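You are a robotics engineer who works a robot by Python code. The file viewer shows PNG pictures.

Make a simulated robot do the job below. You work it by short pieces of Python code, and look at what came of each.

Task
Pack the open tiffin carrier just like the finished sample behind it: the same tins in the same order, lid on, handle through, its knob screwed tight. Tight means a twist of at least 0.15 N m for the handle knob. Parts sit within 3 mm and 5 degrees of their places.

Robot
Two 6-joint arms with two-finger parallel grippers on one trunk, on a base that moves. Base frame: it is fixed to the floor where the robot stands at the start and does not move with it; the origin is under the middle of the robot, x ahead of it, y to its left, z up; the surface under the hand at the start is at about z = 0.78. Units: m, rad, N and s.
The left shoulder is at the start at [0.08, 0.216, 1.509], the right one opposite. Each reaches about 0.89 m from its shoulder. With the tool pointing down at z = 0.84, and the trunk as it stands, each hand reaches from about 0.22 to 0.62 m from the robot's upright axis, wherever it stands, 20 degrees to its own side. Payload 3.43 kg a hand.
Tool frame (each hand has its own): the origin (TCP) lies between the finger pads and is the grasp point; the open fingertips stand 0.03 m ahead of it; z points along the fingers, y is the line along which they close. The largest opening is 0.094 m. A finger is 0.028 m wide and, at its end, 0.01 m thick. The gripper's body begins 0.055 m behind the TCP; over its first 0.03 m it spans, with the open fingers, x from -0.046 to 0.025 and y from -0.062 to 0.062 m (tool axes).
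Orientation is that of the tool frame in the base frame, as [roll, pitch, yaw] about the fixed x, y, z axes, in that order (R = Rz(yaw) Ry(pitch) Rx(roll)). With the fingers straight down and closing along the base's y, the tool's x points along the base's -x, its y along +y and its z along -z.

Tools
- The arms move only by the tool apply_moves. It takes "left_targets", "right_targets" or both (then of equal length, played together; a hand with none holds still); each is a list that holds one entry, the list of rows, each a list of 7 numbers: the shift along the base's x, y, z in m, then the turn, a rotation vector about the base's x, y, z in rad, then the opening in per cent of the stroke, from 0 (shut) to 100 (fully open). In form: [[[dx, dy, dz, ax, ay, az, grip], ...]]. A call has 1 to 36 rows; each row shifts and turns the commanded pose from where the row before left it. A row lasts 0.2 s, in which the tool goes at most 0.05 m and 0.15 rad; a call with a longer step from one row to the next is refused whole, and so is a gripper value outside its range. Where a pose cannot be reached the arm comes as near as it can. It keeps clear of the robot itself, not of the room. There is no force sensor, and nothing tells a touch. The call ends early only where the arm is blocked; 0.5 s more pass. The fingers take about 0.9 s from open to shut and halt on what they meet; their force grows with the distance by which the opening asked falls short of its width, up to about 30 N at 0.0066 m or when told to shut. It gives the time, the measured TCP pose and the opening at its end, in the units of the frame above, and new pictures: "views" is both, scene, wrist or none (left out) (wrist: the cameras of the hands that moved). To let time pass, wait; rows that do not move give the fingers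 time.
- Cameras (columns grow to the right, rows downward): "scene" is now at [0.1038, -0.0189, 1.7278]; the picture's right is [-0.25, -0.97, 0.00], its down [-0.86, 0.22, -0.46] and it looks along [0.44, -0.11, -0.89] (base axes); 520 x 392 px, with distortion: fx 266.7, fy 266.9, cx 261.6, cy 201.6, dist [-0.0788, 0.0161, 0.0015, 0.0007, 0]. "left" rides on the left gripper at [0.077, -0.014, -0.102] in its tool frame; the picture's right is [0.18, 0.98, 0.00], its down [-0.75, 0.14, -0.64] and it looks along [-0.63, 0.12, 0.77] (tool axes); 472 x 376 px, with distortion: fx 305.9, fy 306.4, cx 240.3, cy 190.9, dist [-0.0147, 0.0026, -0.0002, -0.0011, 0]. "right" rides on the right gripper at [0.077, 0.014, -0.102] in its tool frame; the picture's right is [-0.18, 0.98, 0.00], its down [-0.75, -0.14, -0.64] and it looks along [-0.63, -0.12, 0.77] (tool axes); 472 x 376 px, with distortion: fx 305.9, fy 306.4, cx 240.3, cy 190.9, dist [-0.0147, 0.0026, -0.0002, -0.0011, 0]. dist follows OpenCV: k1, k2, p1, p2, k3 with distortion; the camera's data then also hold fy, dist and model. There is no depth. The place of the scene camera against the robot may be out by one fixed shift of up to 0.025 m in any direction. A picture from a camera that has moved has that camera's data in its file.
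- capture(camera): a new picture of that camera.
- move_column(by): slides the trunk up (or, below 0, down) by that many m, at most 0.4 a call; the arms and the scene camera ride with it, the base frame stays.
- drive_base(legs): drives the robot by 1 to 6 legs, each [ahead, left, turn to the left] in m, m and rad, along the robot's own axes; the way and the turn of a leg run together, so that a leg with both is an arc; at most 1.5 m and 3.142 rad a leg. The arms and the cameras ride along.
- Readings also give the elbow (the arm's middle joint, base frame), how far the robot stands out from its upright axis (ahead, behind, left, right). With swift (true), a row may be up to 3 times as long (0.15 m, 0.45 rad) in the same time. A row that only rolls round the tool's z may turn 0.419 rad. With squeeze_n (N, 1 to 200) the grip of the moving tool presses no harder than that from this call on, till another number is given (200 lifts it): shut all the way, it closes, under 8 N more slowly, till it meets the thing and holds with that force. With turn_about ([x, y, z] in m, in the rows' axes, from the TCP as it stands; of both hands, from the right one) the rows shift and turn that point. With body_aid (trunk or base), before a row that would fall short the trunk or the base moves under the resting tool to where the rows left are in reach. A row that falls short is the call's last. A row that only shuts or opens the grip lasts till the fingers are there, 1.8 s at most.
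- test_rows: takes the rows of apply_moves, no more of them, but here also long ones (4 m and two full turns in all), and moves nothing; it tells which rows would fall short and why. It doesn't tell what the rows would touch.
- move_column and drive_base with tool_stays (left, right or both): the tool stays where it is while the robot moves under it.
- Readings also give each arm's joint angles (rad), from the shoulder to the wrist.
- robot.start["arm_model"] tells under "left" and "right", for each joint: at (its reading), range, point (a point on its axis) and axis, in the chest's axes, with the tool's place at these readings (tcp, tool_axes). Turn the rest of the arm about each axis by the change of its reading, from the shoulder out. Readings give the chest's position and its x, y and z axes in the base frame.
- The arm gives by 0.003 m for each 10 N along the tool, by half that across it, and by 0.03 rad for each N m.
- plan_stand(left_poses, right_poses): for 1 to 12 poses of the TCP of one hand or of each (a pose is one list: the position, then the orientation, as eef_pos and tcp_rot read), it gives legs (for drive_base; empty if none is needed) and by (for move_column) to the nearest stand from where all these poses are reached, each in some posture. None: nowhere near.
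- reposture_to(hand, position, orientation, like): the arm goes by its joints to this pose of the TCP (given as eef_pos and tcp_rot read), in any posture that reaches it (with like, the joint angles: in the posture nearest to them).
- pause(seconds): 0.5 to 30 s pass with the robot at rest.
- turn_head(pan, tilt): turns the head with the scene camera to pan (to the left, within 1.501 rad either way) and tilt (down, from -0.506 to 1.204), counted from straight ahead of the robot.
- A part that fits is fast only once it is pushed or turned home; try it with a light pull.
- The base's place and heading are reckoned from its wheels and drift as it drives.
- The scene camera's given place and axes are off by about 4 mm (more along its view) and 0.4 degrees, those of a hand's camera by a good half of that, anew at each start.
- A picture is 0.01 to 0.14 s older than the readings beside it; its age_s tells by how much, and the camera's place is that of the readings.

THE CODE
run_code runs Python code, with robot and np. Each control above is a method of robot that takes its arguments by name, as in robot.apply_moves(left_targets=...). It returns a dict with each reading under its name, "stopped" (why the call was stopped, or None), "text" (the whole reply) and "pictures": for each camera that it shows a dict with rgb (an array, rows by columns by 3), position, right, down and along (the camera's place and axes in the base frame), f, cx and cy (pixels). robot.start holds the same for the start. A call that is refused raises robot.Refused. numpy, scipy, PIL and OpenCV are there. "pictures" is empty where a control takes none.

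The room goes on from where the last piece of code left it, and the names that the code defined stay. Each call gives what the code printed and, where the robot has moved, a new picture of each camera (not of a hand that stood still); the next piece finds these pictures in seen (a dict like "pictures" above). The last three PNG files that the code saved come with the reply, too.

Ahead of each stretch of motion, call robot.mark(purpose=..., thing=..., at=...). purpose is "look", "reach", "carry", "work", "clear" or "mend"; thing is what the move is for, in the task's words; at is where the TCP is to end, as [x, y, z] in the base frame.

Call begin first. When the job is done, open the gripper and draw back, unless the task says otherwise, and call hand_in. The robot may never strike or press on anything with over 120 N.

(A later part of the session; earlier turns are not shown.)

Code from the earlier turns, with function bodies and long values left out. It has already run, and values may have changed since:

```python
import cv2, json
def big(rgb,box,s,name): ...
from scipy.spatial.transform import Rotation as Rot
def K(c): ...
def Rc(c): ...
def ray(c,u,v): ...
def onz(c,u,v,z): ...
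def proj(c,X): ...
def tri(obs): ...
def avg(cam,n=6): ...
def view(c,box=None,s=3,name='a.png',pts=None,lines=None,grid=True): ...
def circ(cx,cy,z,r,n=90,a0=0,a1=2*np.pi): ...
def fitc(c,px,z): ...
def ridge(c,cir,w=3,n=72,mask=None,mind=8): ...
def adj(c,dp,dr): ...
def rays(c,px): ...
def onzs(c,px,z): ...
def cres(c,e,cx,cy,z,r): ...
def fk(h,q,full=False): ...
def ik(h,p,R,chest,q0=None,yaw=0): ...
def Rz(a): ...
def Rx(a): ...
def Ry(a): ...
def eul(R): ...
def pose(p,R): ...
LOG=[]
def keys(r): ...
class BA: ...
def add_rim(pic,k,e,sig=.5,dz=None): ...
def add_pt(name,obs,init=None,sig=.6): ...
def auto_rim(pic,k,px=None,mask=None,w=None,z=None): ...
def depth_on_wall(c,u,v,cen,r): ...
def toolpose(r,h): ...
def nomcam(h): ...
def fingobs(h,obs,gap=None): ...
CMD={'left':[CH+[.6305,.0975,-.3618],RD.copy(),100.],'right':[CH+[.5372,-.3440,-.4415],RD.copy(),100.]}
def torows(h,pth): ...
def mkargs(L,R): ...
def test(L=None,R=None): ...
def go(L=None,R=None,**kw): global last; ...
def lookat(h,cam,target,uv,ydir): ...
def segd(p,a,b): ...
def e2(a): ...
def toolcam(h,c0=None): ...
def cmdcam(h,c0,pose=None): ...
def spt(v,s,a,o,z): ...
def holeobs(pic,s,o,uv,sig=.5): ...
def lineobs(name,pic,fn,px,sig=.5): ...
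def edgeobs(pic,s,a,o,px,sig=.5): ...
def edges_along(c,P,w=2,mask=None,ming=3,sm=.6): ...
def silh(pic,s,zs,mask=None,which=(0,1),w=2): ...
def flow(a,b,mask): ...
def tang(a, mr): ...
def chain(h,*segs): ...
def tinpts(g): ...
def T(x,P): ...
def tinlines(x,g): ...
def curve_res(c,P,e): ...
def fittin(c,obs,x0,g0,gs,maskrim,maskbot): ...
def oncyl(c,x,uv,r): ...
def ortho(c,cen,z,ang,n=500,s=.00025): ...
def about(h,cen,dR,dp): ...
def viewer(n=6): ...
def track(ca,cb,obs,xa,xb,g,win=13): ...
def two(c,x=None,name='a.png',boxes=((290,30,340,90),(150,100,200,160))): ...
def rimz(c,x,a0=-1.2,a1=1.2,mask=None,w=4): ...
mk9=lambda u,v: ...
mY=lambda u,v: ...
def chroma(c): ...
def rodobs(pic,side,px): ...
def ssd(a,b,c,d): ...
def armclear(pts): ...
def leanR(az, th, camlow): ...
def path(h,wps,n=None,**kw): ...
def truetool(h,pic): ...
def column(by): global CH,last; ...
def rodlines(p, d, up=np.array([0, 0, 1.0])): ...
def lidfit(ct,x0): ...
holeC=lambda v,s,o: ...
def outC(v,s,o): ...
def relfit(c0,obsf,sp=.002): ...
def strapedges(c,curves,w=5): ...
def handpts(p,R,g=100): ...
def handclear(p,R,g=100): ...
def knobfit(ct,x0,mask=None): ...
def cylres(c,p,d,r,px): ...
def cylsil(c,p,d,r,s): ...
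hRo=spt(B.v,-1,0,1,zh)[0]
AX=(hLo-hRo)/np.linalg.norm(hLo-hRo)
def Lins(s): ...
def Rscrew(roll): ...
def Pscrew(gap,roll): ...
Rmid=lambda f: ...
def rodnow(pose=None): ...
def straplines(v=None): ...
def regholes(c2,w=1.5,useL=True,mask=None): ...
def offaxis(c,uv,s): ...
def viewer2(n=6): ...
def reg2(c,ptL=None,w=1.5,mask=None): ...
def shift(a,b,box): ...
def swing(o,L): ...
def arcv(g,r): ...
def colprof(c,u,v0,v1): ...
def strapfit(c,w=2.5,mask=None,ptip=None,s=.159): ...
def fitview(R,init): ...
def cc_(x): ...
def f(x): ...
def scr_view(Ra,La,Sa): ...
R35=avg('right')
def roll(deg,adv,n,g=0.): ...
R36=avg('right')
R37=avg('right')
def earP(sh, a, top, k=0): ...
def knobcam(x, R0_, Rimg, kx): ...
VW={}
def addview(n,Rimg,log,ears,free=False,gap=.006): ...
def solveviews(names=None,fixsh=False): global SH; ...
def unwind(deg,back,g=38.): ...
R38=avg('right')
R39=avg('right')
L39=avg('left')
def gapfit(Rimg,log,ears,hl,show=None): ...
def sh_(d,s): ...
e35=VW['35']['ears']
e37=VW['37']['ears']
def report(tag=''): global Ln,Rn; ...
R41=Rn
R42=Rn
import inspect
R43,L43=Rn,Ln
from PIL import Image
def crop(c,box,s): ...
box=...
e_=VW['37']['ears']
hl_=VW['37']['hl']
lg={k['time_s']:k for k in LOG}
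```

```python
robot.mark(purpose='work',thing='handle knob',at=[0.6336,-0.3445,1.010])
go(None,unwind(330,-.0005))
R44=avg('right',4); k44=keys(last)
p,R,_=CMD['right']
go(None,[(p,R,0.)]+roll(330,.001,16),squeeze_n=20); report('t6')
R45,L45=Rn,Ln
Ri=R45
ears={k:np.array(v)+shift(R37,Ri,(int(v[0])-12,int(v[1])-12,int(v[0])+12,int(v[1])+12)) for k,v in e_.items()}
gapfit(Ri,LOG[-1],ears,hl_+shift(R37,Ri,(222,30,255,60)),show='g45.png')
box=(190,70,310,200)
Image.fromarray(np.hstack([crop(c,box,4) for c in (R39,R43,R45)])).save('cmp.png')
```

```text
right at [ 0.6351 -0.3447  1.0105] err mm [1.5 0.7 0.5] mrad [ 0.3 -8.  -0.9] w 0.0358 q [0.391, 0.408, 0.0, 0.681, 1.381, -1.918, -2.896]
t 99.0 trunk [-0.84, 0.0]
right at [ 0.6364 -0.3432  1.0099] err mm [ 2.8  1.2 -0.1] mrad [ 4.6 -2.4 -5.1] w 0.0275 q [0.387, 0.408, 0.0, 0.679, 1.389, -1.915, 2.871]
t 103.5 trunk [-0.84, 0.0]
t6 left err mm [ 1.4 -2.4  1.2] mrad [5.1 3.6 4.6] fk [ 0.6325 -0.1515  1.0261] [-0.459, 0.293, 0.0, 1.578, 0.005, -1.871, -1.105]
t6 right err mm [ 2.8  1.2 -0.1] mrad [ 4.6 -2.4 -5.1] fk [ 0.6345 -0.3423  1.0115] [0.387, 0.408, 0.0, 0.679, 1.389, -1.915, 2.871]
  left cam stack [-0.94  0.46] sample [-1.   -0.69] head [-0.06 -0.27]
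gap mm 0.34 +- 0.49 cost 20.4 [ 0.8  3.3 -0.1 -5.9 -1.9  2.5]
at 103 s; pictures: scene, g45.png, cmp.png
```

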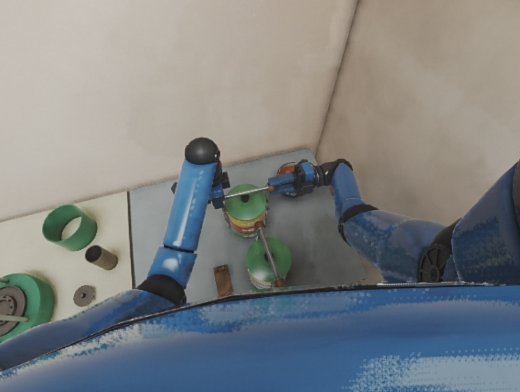

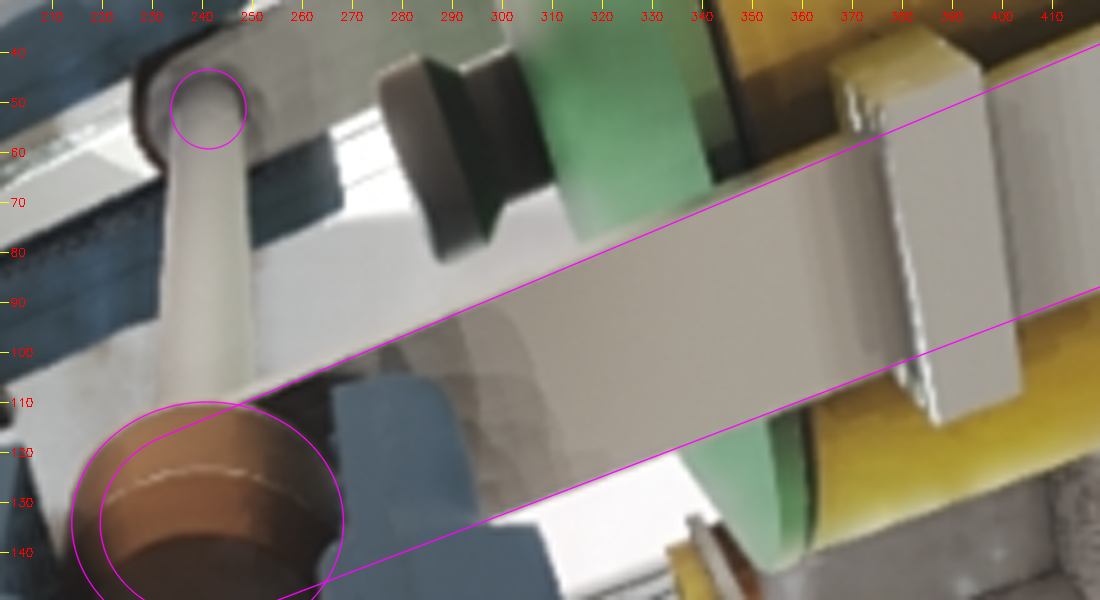

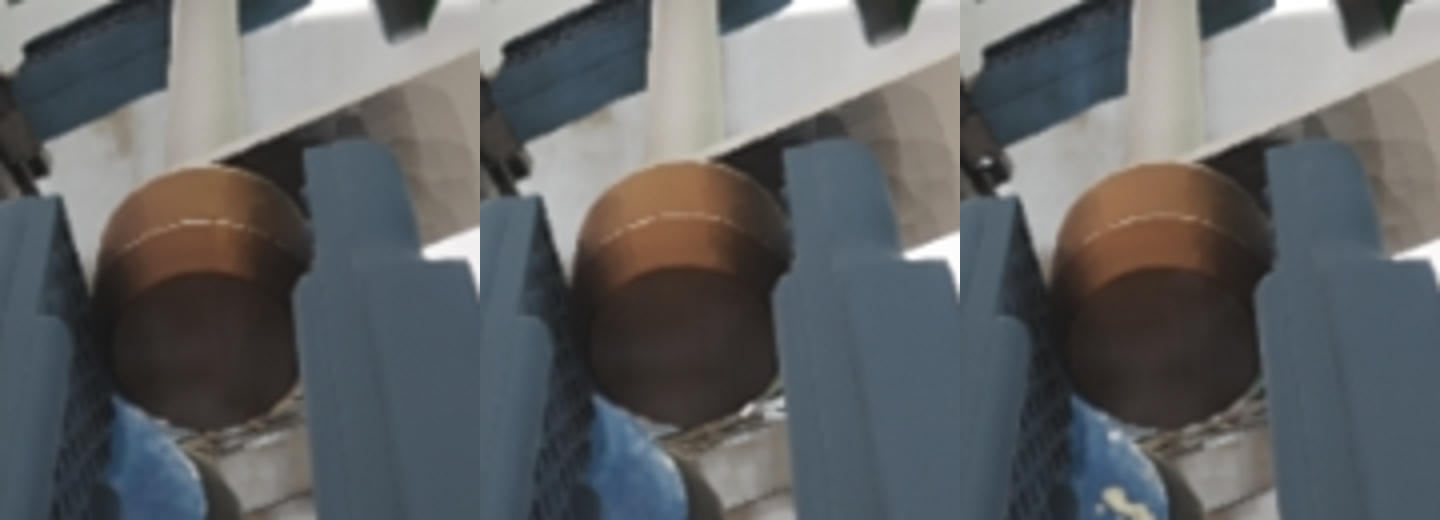

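```python
robot.mark(purpose='work',thing='handle knob',at=[0.6336,-0.3441,1.010])
go(None,unwind(330,0))
R46=avg('right',6); L46=avg('left',6); k46=keys(last)
print('left at rest',last['left_tcp_rot'],last['left_joint angles'])
p,R,_=CMD['right']
go(None,[(p,R,0.)]+roll(165,.0003,8),squeeze_n=20); report('t7')
R47,L47=Rn,Ln
print('left 46->47 sample',shift(L46,L47,(10,30,100,110)),'stack',shift(L46,L47,(205,40,270,100)))
box=(170,70,310,200)
Image.fromarray(np.vstack([np.hstack([crop(c,box,3) for c in (R38,R41,R44,R46)]),np.hstack([crop(c,box,3) for c in (R36,R42,R47,R47)])])).save('cmp.png')
```

```text
right at [ 0.6362 -0.3429  1.0097] err mm [ 2.6  1.5 -0.3] mrad [-4.7 -5.   0.9] w 0.0352 q [0.386, 0.407, 0.0, 0.689, 1.381, -1.915, -2.889]
t 107.6 trunk [-0.84, 0.0]
left at rest [-3.14, 0.007, 1.571] [-0.459, 0.291, 0.0, 1.58, 0.009, -1.871, -1.108]
right at [ 0.635  -0.343   1.0132] err mm [1.4 1.1 3.2] mrad [-0.3 -7.2  2.5] w 0.0266 q [0.386, 0.408, 0.0, 0.686, 1.386, -1.918, -0.009]
t 110.5 trunk [-0.84, 0.0]
t7 left err mm [ 1.1 -2.8  0.9] mrad [0.1 0.6 8.7] fk [ 0.6317 -0.1522  1.0257] [-0.459, 0.29, 0.0, 1.581, 0.01, -1.868, -1.101]
t7 right err mm [1.4 1.1 3.2] mrad [-0.3 -7.2  2.5] fk [ 0.6347 -0.3424  1.0127] [0.386, 0.408, 0.0, 0.686, 1.386, -1.918, -0.009]
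  left cam stack [-1.27 -0.73] sample [-2.02 -3.22] head [-0.13 -0.25]
left 46->47 sample [-1.25 -2.39] stack [-0.68 -0.81]
at 111 s; pictures: scene, right, cmp.png
```

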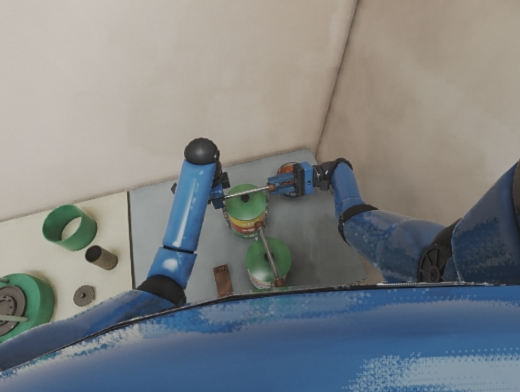

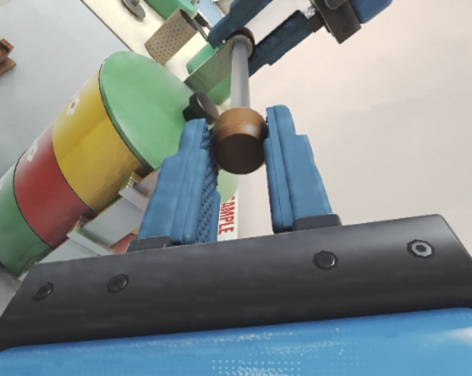

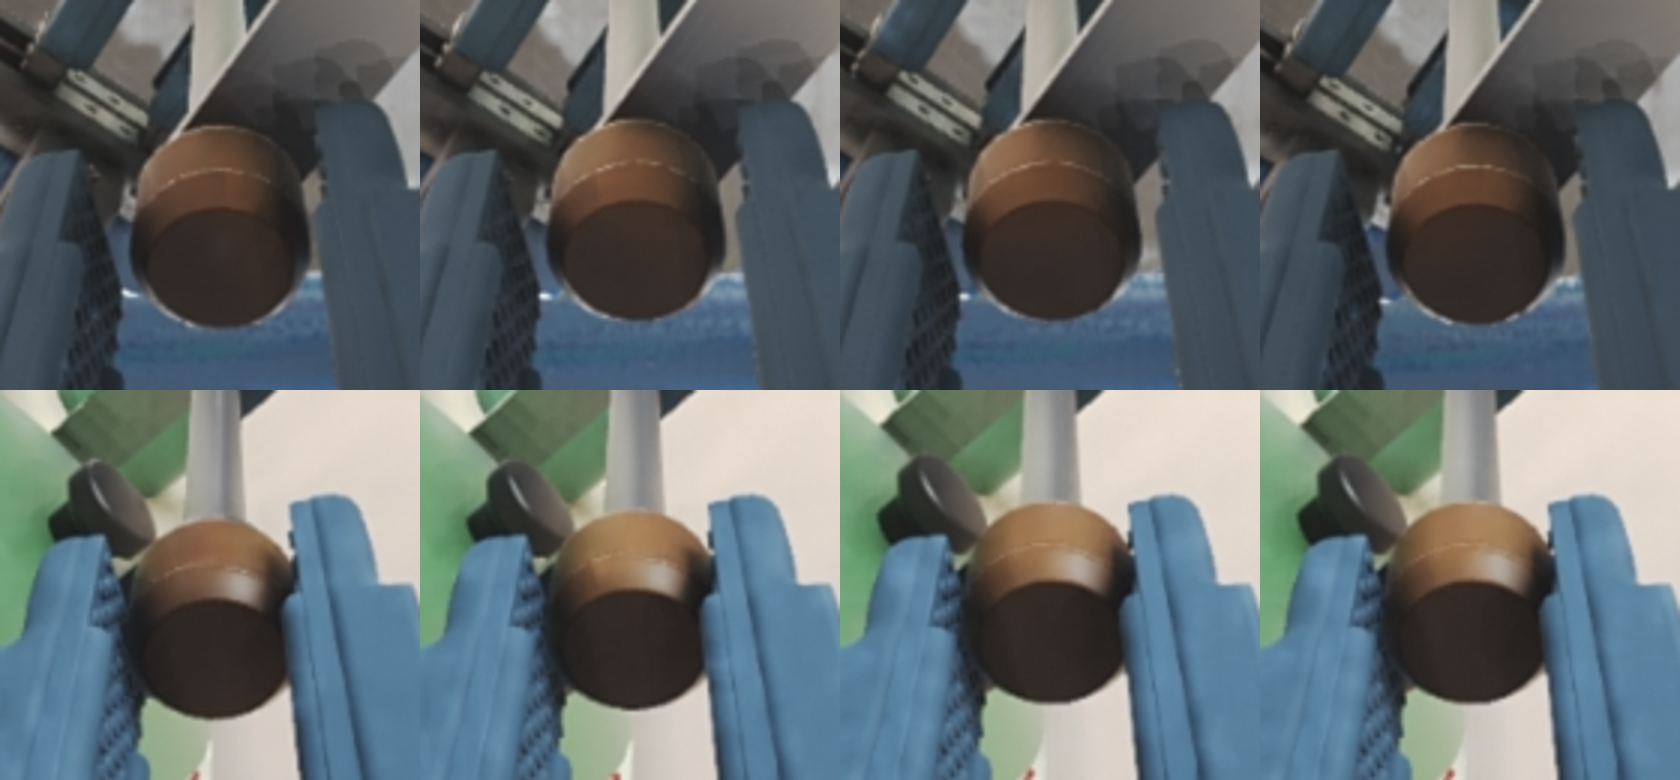

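```python
def enh(c,box=(208,104,276,182),s=6):
    im=c['rgb'][box[1]:box[3],box[0]:box[2]].astype(np.float32)
    g=np.log(im[...,0]+3); g=cv2.resize(g,None,fx=s,fy=s,interpolation=cv2.INTER_CUBIC)
    d=g-cv2.GaussianBlur(g,(0,0),sigmaX=14,sigmaY=0.1)
    d=cv2.GaussianBlur(d,(0,0),sigmaX=1.5,sigmaY=6)
    return np.clip(128+d*2200,0,255).astype(np.uint8)
Z=np.zeros_like(enh(R35))
Image.fromarray(np.vstack([np.hstack([enh(c) if c else Z for c in row]) for row in ((R35,R38,R41,R44,R46),(R36,None,R42,None,R47),(R37,R39,R43,R45,None))])).save('enh.png')
```

```text
at 111 s; pictures: none, as the robot has not moved
```

View /tmp/enh.png

```text
The path /tmp/enh.png does not exist. Please provide a valid path.
```

```python
import os; print(os.getcwd(), Image.open('enh.png').size)
Image.open('enh.png').convert('RGB').resize((1530,1053)).save('enh2.png')
```

```text
/workdir/runs/start0 (2040, 1404)
at 111 s; pictures: enh2.png
```

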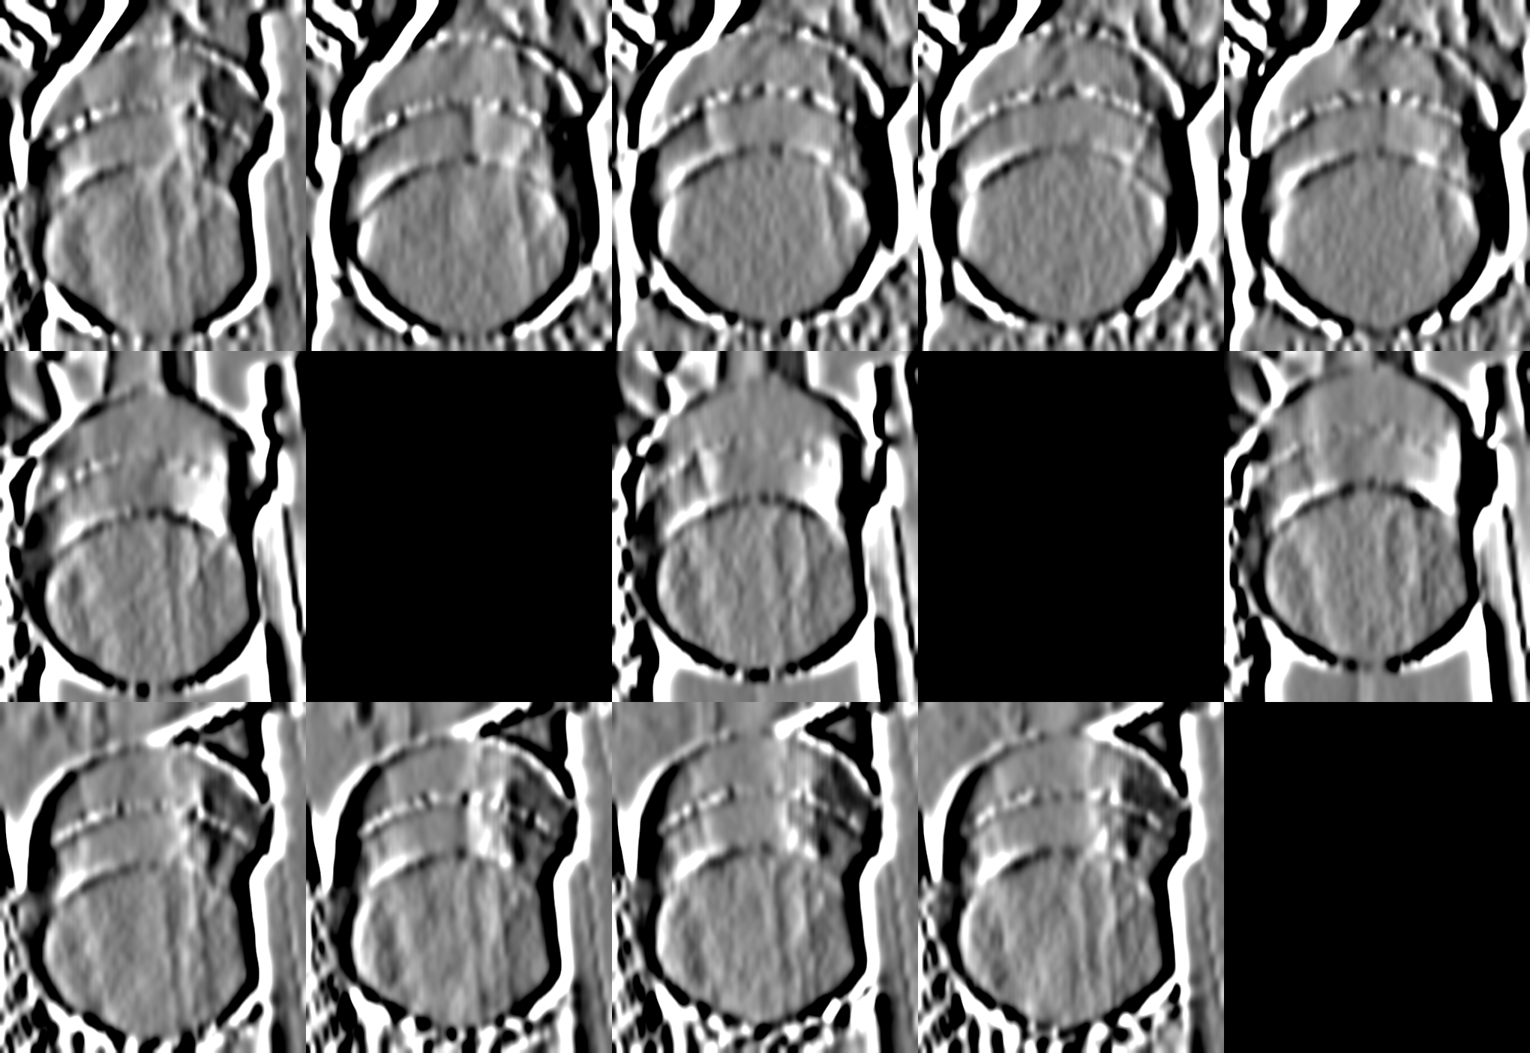

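```python
L47=avg('left',10); R47=avg('right',10)
bx=(190,95,300,215)
def st(c,bx,s=3,g=2.2):
    a=crop(c,bx,s).astype(np.float32)*g
    return np.clip(a,0,255).astype(np.uint8)
Ls=[L39,L43,L45,L46,L47]
Image.fromarray(np.vstack([np.hstack([st(c,bx) for c in Ls]),np.hstack([np.dstack([enh(c,bx,3)]*3) for c in Ls])])).save('lh.png')
bx=(208,100,276,156)
def chroma(c,bx,s=6):
    im=c['rgb'][bx[1]:bx[3],bx[0]:bx[2]].astype(np.float32)
    d=np.log(np.maximum(im[...,0]-im[...,2],1)); d=cv2.resize(d,None,fx=s,fy=s,interpolation=cv2.INTER_CUBIC)
    d=d-cv2.GaussianBlur(d,(0,0),sigmaX=14,sigmaY=0.1); d=cv2.GaussianBlur(d,(0,0),sigmaX=1.5,sigmaY=4)
    return np.dstack([np.clip(128+d*1500,0,255).astype(np.uint8)]*3)
Image.fromarray(np.vstack([np.hstack([st(c,bx,6,1.4) for c in (R38,R44,R46,R47)]),np.hstack([chroma(c,bx) for c in (R38,R44,R46,R47)]),np.hstack([chroma(c,bx) for c in (R36,R42,R45,R47)])])).save('kn.png')
```

```text
at 111 s; pictures: lh.png, kn.png
```

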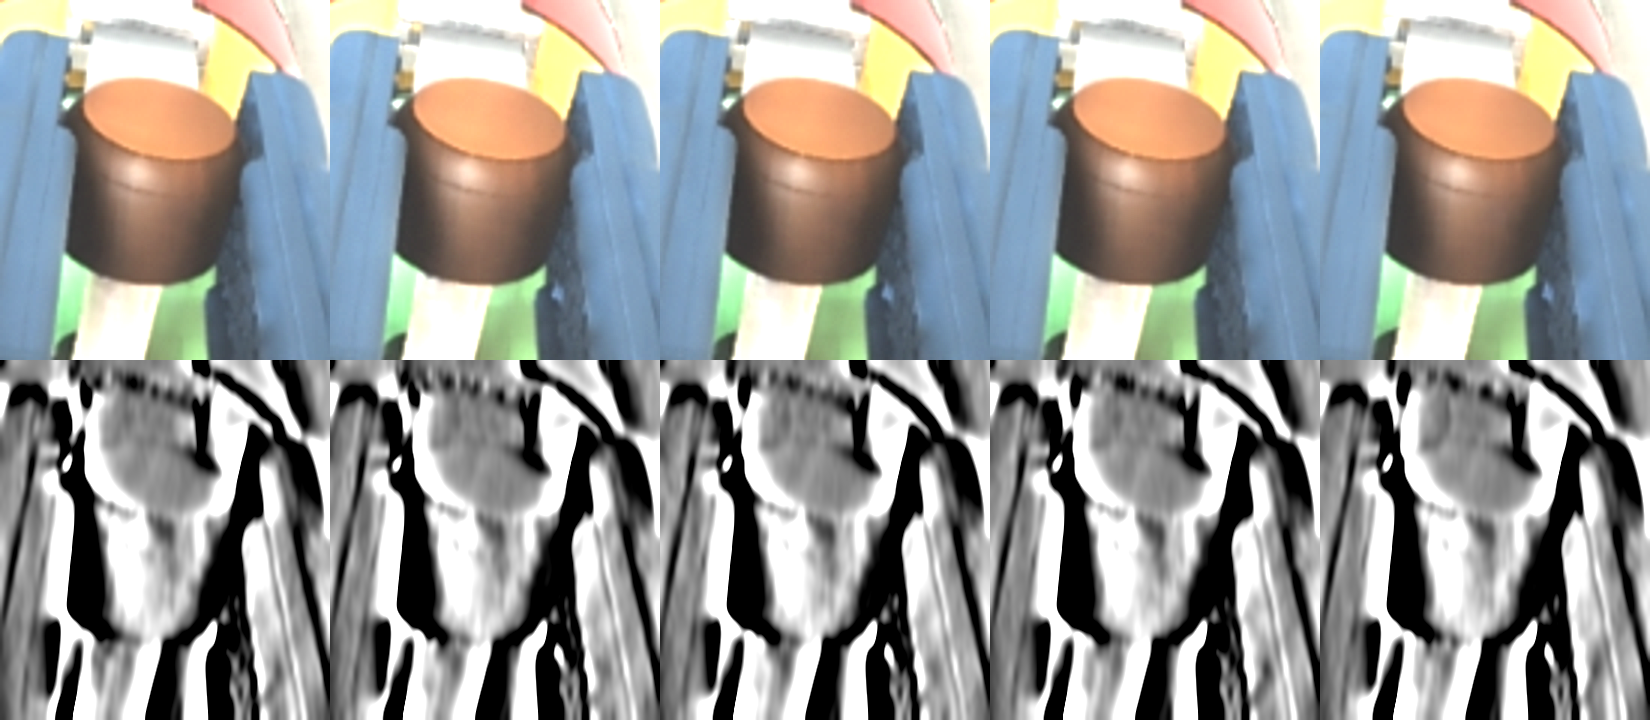

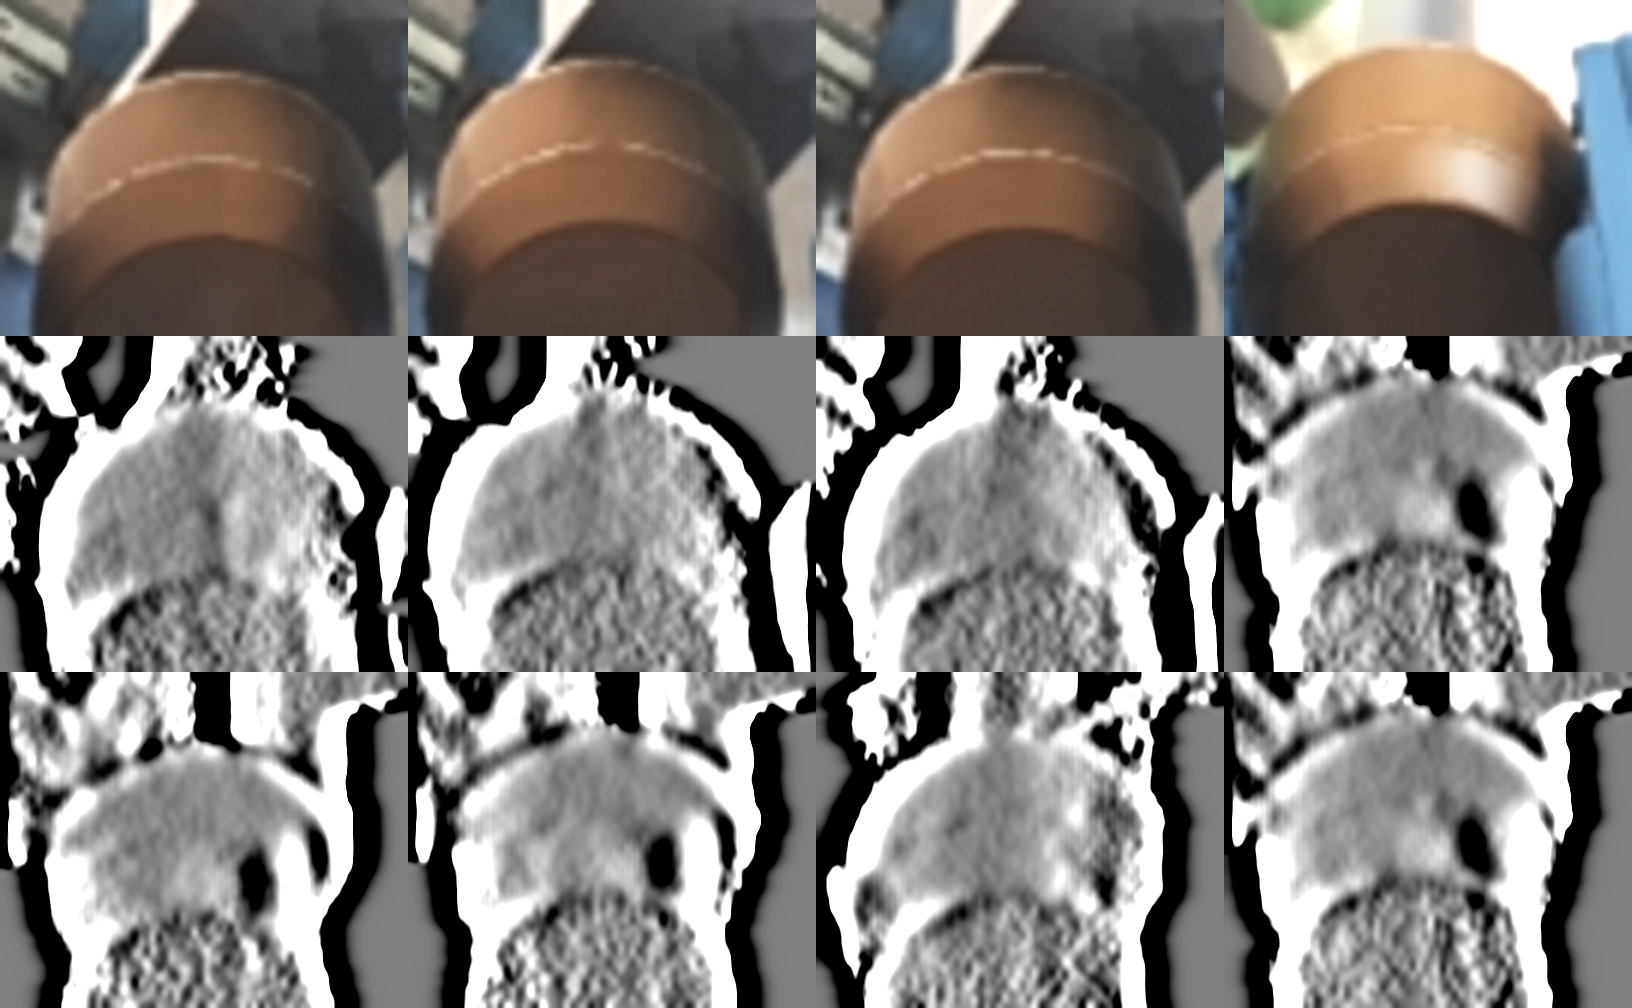

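```python
from scipy.ndimage import map_coordinates
def gray(c): return cv2.GaussianBlur(c['rgb'].astype(np.float32).mean(2),(0,0),.5)
def edge(g,p,n,w=3,sgn=0):
    t=np.linspace(-w,w,int(w*20)+1); v=map_coordinates(g,[p[1]+t*n[1],p[0]+t*n[0]],order=3)
    d=np.gradient(v); d=np.abs(d) if sgn==0 else d*sgn
    i=np.argmax(d); lo=i;hi=i
    while lo>0 and d[lo]>d[i]*.5: lo-=1
    while hi<len(d)-1 and d[hi]>d[i]*.5: hi+=1
    ww=np.maximum(d[lo:hi+1]-d[i]*.5,0); return np.array(p)+np.array(n)*(t[lo:hi+1]@ww/ww.sum())
view(R46,(190,20,340,190),6,'a.png')
for c in (R41,R44,R46):
    print([ (nm,shift(R38,c,b)) for nm,b in dict(knobface=(224,132,264,168),knoblow=(222,160,264,184),strapL=(236,70,262,100),strapR=(296,60,330,100)).items()])
```

```text
[('knobface', array([-1.1 , -2.34])), ('knoblow', array([-1.01, -2.35])), ('strapL', array([-2.1 ,  1.84])), ('strapR', array([-0.03, -0.79]))]
[('knobface', array([-2.58, -2.11])), ('knoblow', array([-2.6 , -2.34])), ('strapL', array([-2.68,  0.86])), ('strapR', array([-0.8 , -0.81]))]
[('knobface', array([-1.35, -1.07])), ('knoblow', array([-1.55, -1.34])), ('strapL', array([-1.72,  3.39])), ('strapR', array([1.29, 1.03]))]
at 111 s; pictures: a.png
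```

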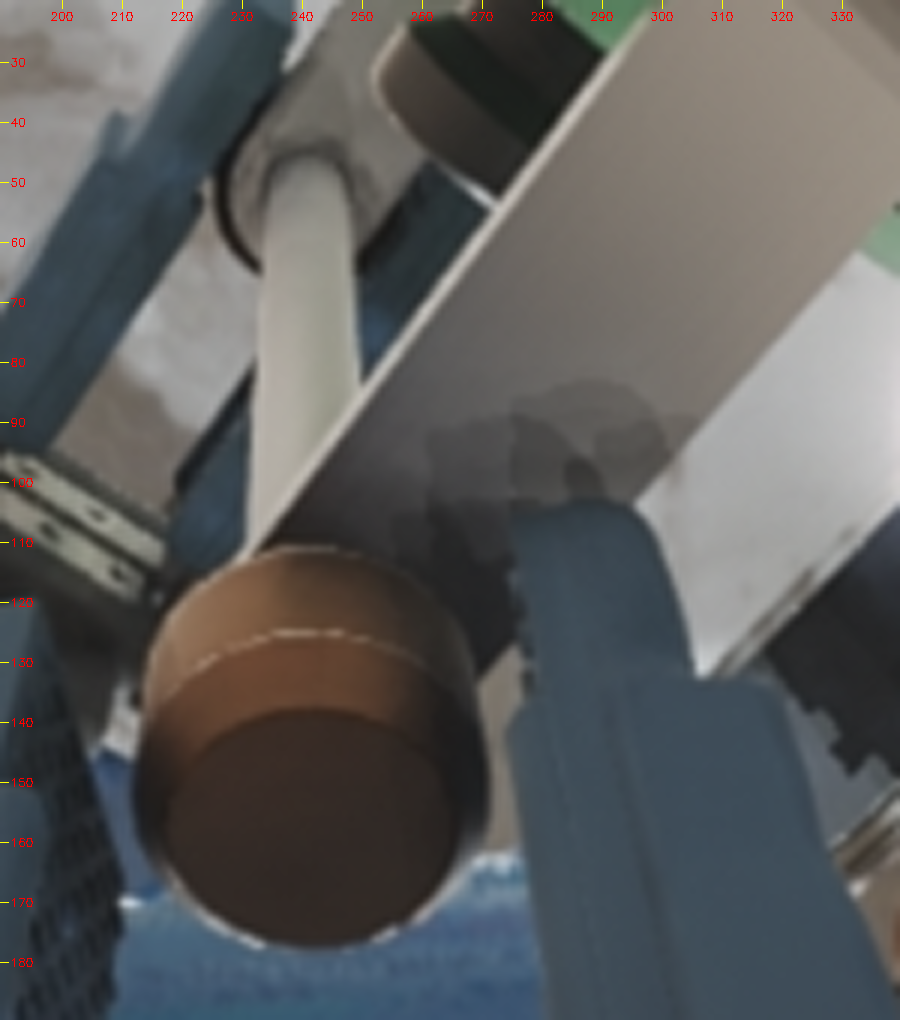

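```python
def fitline(g,a,b,sgn,w=3.5,n=25):
    a,b=np.array(a,float),np.array(b,float); d=(b-a)/np.linalg.norm(b-a); nn=np.array([-d[1],d[0]])
    P=np.array([edge(g,a+(b-a)*t,nn,w,sgn) for t in np.linspace(0,1,n)])
    m=P.mean(0); v=np.linalg.svd(P-m)[2][0]; v*=np.sign(v@d); n2=np.array([-v[1],v[0]])
    return m,n2,np.std((P-m)@n2)
for nm,c in (('38',R38),('41',R41),('44',R44),('46',R46)):
    g=gray(c); s=(shift(R46,c,(224,132,264,168))+shift(R46,c,(222,160,264,184)))/2; k=np.array([242,156.])+s; k2=np.array([241,130.])+s*.87
    m,n,e=fitline(g,(238,104),(268,63),-1); m2,n2,e2=fitline(g,(300,99),(328,68),1)
    rod=(edge(g,(232.5,75),(1,0),3,1)[0]+edge(g,(249,75),(1,0),3,-1)[0])/2
    print(nm,np.round(s,2),'dist to L edge',round((k2-m)@n,2),'R edge',round((k2-m2)@n2,2),'res',round(e,2),round(e2,2),'knob-rod x',round(k[0]-rod,2))
c=knobcam(np.array([0,.004,0,0,0,0]),Rot.from_euler('xyz',k46['right_tcp_rot']).as_matrix(),R46,0)
a,b=proj(c,np.array([hRo,hRo+AX*.001])); print('px per mm',b-a,(b-a)@n)
```

```text
38 [1.52 1.12] dist to L edge 20.32 R edge -20.67 res 0.04 0.21 knob-rod x 0.76
41 [ 0.19 -1.25] dist to L edge 18.87 R edge -21.74 res 0.04 0.16 knob-rod x 1.5
44 [-1.54 -1.16] dist to L edge 18.89 R edge -21.95 res 0.04 0.03 knob-rod x 0.34
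46 [-0.26 -0.03] dist to L edge 18.04 R edge -23.71 res 0.03 0.05 knob-rod x 1.01
px per mm [-0.0216 -0.9858] -0.6064656643380958
at 111 s; pictures: none, as the robot has not moved
```

```python
robot.mark(purpose='work',thing='handle knob',at=[0.6336,-0.3438,1.010])
go(None,roll(165,.0003,8),squeeze_n=20); report('t8')
R48,L48=avg('right',8),Ln
def gf(Ri,log,show=None):
    ears={k:np.array(v)+shift(R37,Ri,(int(v[0])-12,int(v[1])-12,int(v[0])+12,int(v[1])+12)) for k,v in e_.items()}
    return gapfit(Ri,log,ears,hl_+shift(R37,Ri,(222,30,255,60)),show=show)
gf(R48,LOG[-1],'g48.png')
Image.fromarray(np.vstack([np.hstack([st(c,(208,104,276,182),5,1.4) for c in (R39,R43,R45,R48)]),np.hstack([np.dstack([enh(c,s=5)]*3) for c in (R39,R43,R45,R48)])])).save('cmp.png')
```

```text
right at [ 0.6347 -0.3441  1.0125] err mm [ 1.1 -0.3  2.5] mrad [ 5.6 -5.3 -0.3] w 0.027 q [0.387, 0.407, 0.0, 0.686, 1.389, -1.918, 2.871]
t 112.6 trunk [-0.84, 0.0]
t8 left err mm [ 0.1 -0.8 -0.1] mrad [ 1.1 -1.6  9.7] fk [ 0.6321 -0.1521  1.0258] [-0.459, 0.291, 0.0, 1.58, 0.009, -1.868, -1.098]
t8 right err mm [ 1.1 -0.3  2.5] mrad [ 5.6 -5.3 -0.3] fk [ 0.6346 -0.3426  1.0128] [0.387, 0.407, 0.0, 0.686, 1.389, -1.918, 2.871]
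  left cam stack [-1.36 -0.41] sample [-2.25 -3.44] head [-0.2  -0.09]
gap mm -0.08 +- 0.48 cost 21.6 [-1.2  1.7  0.9  0.  -1.3 -5.3]
at 113 s; pictures: scene, right, g48.png, cmp.png
```

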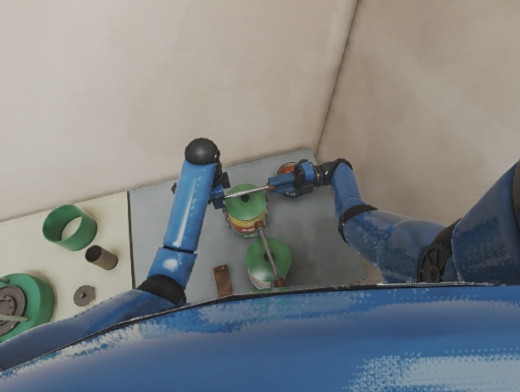

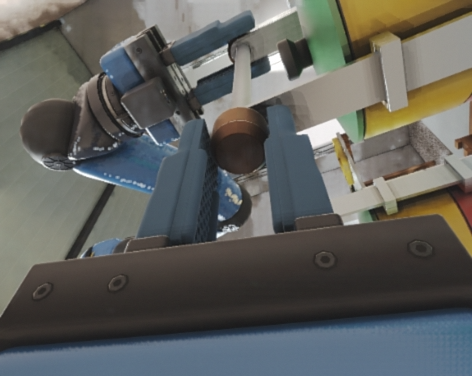

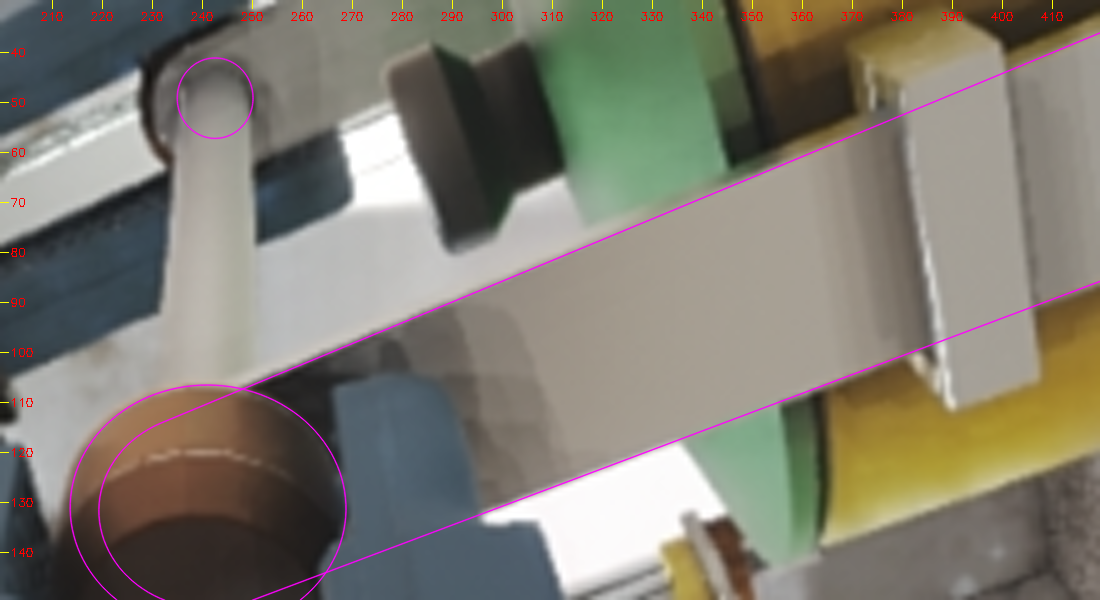

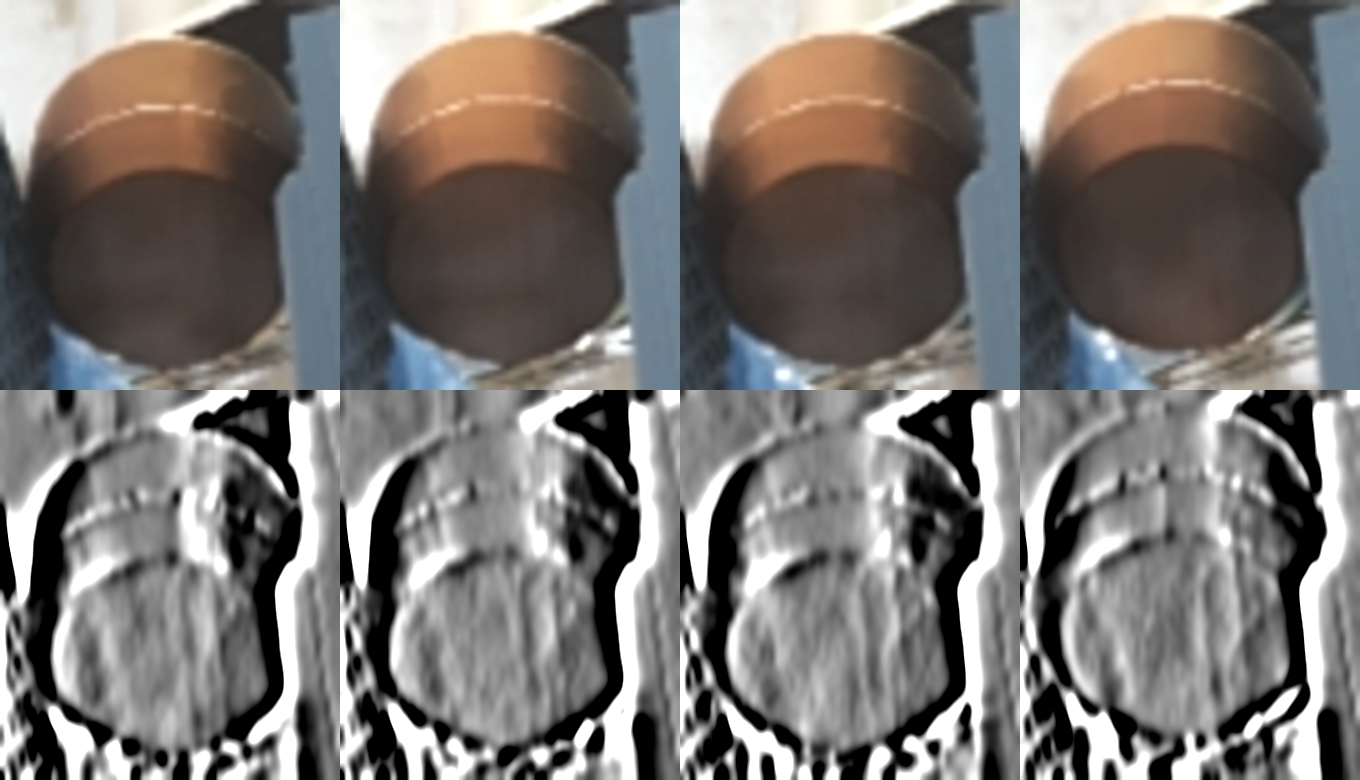

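```python
def facemap(c,ref,cen,N=41,r=.0098):
    # camera in tool frame
    s=(shift(ref,c,(224,128,260,166)))
    ct=dict(c); ct['position']=np.array([.077,.014,-.102]); 
    al=np.array([-.63,-.12,.77]); al/=np.linalg.norm(al); rt=np.array([-.18,.98,0]); rt-=al*(rt@al); rt/=np.linalg.norm(rt)
    ct['right']=rt; ct['along']=al; ct['down']=np.cross(al,rt)
    zz=np.linspace(.005,.025,81); uv=proj(ct,np.c_[zz*0,zz*0,zz]); i=np.argmin(abs(uv[:,1]-cen[1])); z=zz[i]; off=np.array(cen)-uv[i]+s
    rr=np.linspace(.003,r,10); th=np.radians(np.arange(0,360,3))
    P=np.array([[a*np.cos(t),a*np.sin(t),z] for a in rr for t in th]); q=proj(ct,P)+off
    g=cv2.GaussianBlur(c['rgb'].astype(np.float32)@np.float32([1,.5,0]),(0,0),.8)
    return np.log(map_coordinates(g,[q[:,1],q[:,0]],order=1)).reshape(len(rr),-1)
FA=[facemap(c,R46,(241.5,156),r=.009) for c in (R38,R41,R44,R46)]
FB=[facemap(c,R45,(240.5,155),r=.009) for c in (R37,R39,R43,R45,R48)]
def show(F):
    F=np.array(F); F=F-F.mean((1,2),keepdims=True); D=F-F.mean(0)
    return np.vstack([np.vstack([cv2.resize(np.clip(128+d*2500,0,255).astype(np.uint8),None,fx=8,fy=8,interpolation=cv2.INTER_CUBIC),np.zeros((6,960),np.uint8)]) for d in D])
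Image.fromarray(np.vstack([show(FA),np.full((20,960),255,np.uint8),show(FB)])).convert('RGB').save('f.png')
```

```text
at 113 s; pictures: f.png
```

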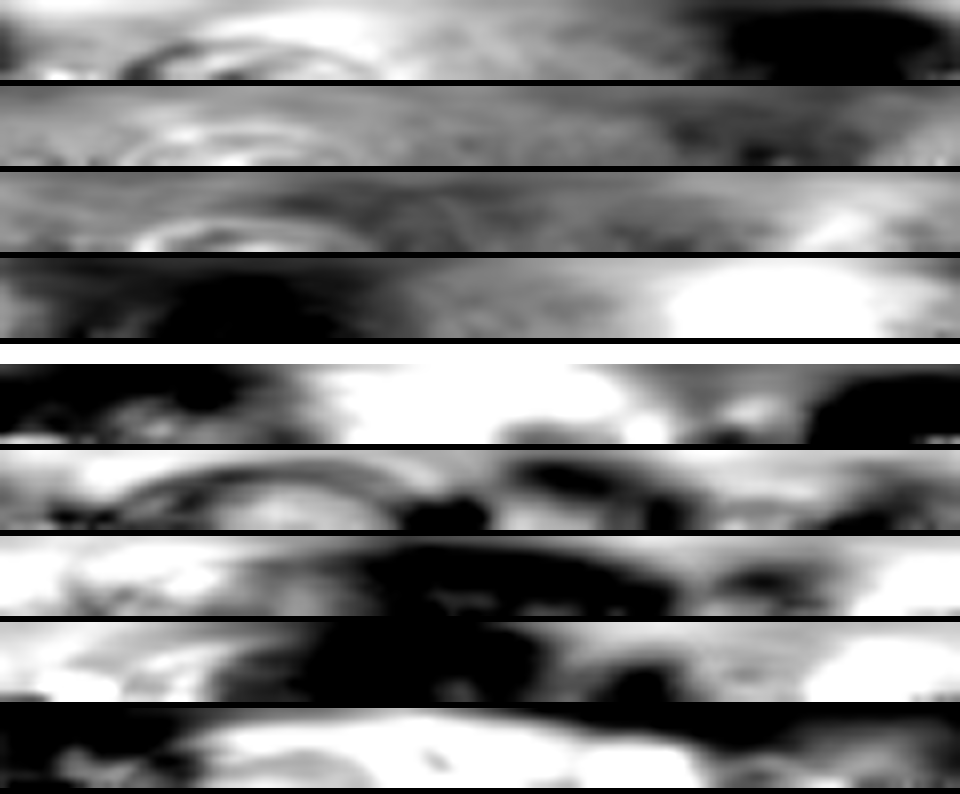

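```python
robot.mark(purpose='work',thing='handle knob',at=[0.6336,-0.3438,1.010])
go(None,unwind(88,0))
R49=avg('right',8); L49=avg('left',8); k49=keys(last)
p,R,_=CMD['right']
go(None,[(p,R,0.)]+roll(88,0,4),squeeze_n=30); report('t9')
R50,L50=avg('right',8),avg('left',8)
gf(R50,LOG[-1])
bx=(208,104,276,182); bl=(205,110,273,188)
Image.fromarray(np.vstack([np.hstack([st(c,bx,4,1.4) for c in (R48,R49,R50)]+[st(c,bl,4,1.8) for c in (L49,L50)]),np.hstack([np.dstack([enh(c,s=4)]*3) for c in (R48,R49,R50)]+[np.dstack([enh(c,bl,s=4)]*3) for c in (L49,L50)])])).save('cmp.png')
```

```text
right at [ 0.6343 -0.3428  1.0111] err mm [0.7 1.  1.1] mrad [ 4.4 -6.5  3.4] w 0.0352 q [0.387, 0.41, 0.0, 0.675, 1.384, -1.918, 1.326]
t 114.5 trunk [-0.84, 0.0]
right at [ 0.6345 -0.3433  1.0125] err mm [0.9 0.5 2.5] mrad [  4.7 -19.3   1. ] w 0.0269 q [0.386, 0.412, 0.0, 0.675, 1.388, -1.922, 2.854]
t 116.7 trunk [-0.84, 0.0]
t9 left err mm [ 0.3 -0.7 -0.1] mrad [ 2.1 -0.6  7.7] fk [ 0.6321 -0.1517  1.0246] [-0.459, 0.291, 0.0, 1.576, 0.007, -1.866, -1.103]
t9 right err mm [0.9 0.5 2.5] mrad [  4.7 -19.3   1. ] fk [ 0.6343 -0.3424  1.0128] [0.386, 0.412, 0.0, 0.675, 1.388, -1.922, 2.854]
  left cam stack [-1.57 -0.24] sample [-2.34 -2.07] head [-0.22 -0.01]
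gap mm 0.41 +- 0.43 cost 19.5 [-1.4  1.7  1.  -0.1  0.3 -1.4]
at 117 s; pictures: scene, cmp.png
```

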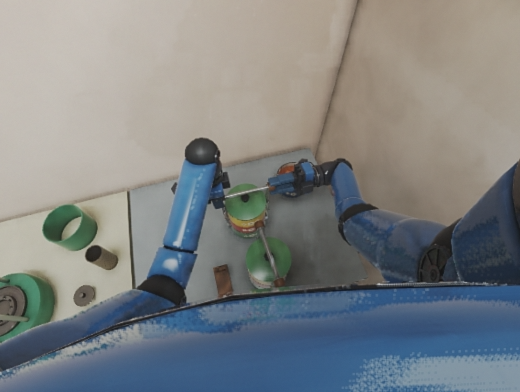

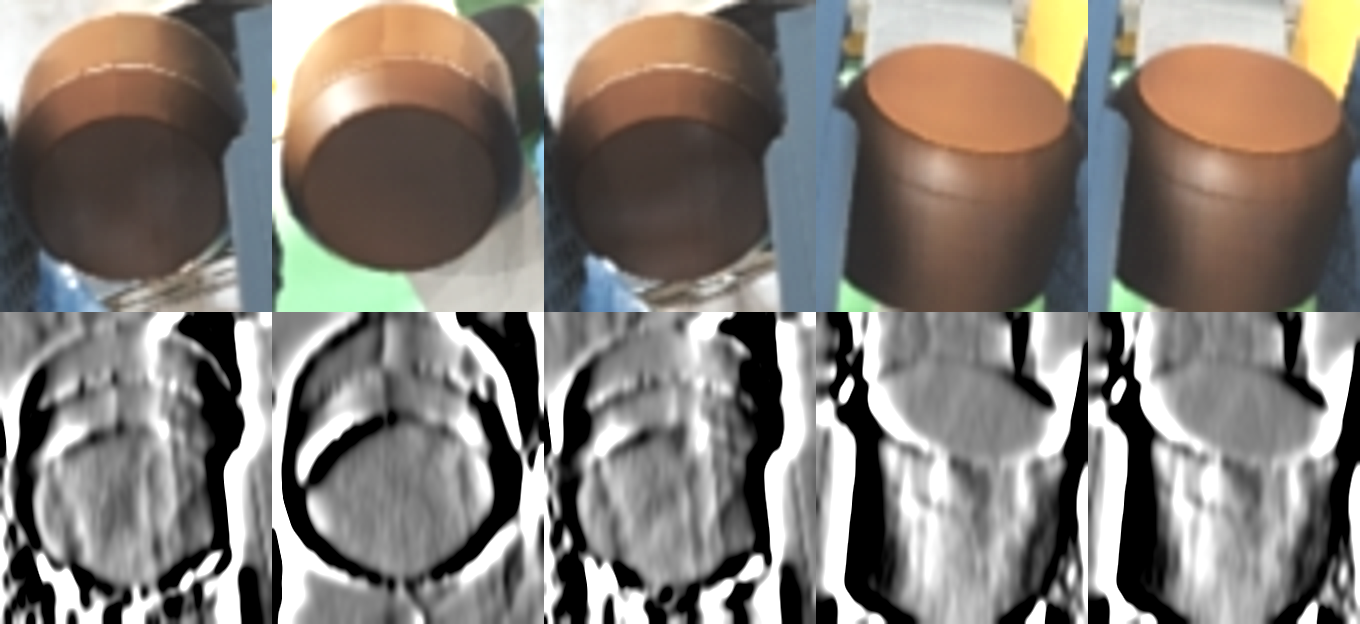

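```python
def rotimg(a,b):
    ga,gb=[cv2.cvtColor(x['rgb'],cv2.COLOR_RGB2GRAY) for x in(a,b)]
    m=np.zeros_like(ga); m[5:200,5:120]=255; m[5:200,345:465]=255; m[5:95,120:345]=255
    p=cv2.goodFeaturesToTrack(ga,200,.02,6,mask=m); q,s,_=cv2.calcOpticalFlowPyrLK(ga,gb,p,None,winSize=(15,15),maxLevel=2)
    p,q=p[s[:,0]==1,0],q[s[:,0]==1,0]; M,inl=cv2.estimateAffinePartial2D(p,q,ransacReprojThreshold=1.5)
    return round(np.arctan2(M[1,0],M[0,0])/.77*1000,1),int(inl.sum())
print('roll vs R50 mrad',[rotimg(c,R50) for c in (R37,R39,R43,R45,R48)])
print(CMD)
```

```text
roll vs R50 mrad [(np.float64(13.7), 80), (np.float64(15.4), 77), (np.float64(15.4), 81), (np.float64(14.6), 77), (np.float64(12.4), 109)]
{'left': [array([ 0.6322, -0.1513,  1.024 ]), array([[ 0.0015,  1.    ,  0.    ],
       [ 1.    , -0.0015, -0.0081],
       [-0.0081,  0.    , -1.    ]]), 0.0], 'right': [array([ 0.6336, -0.3438,  1.01  ]), array([[ 0.9703, -0.2419, -0.0027],
       [ 0.0028,  0.0003,  1.    ],
       [-0.2419, -0.9703,  0.001 ]]), 0.0]}
at 117 s; pictures: none, as the robot has not moved
```

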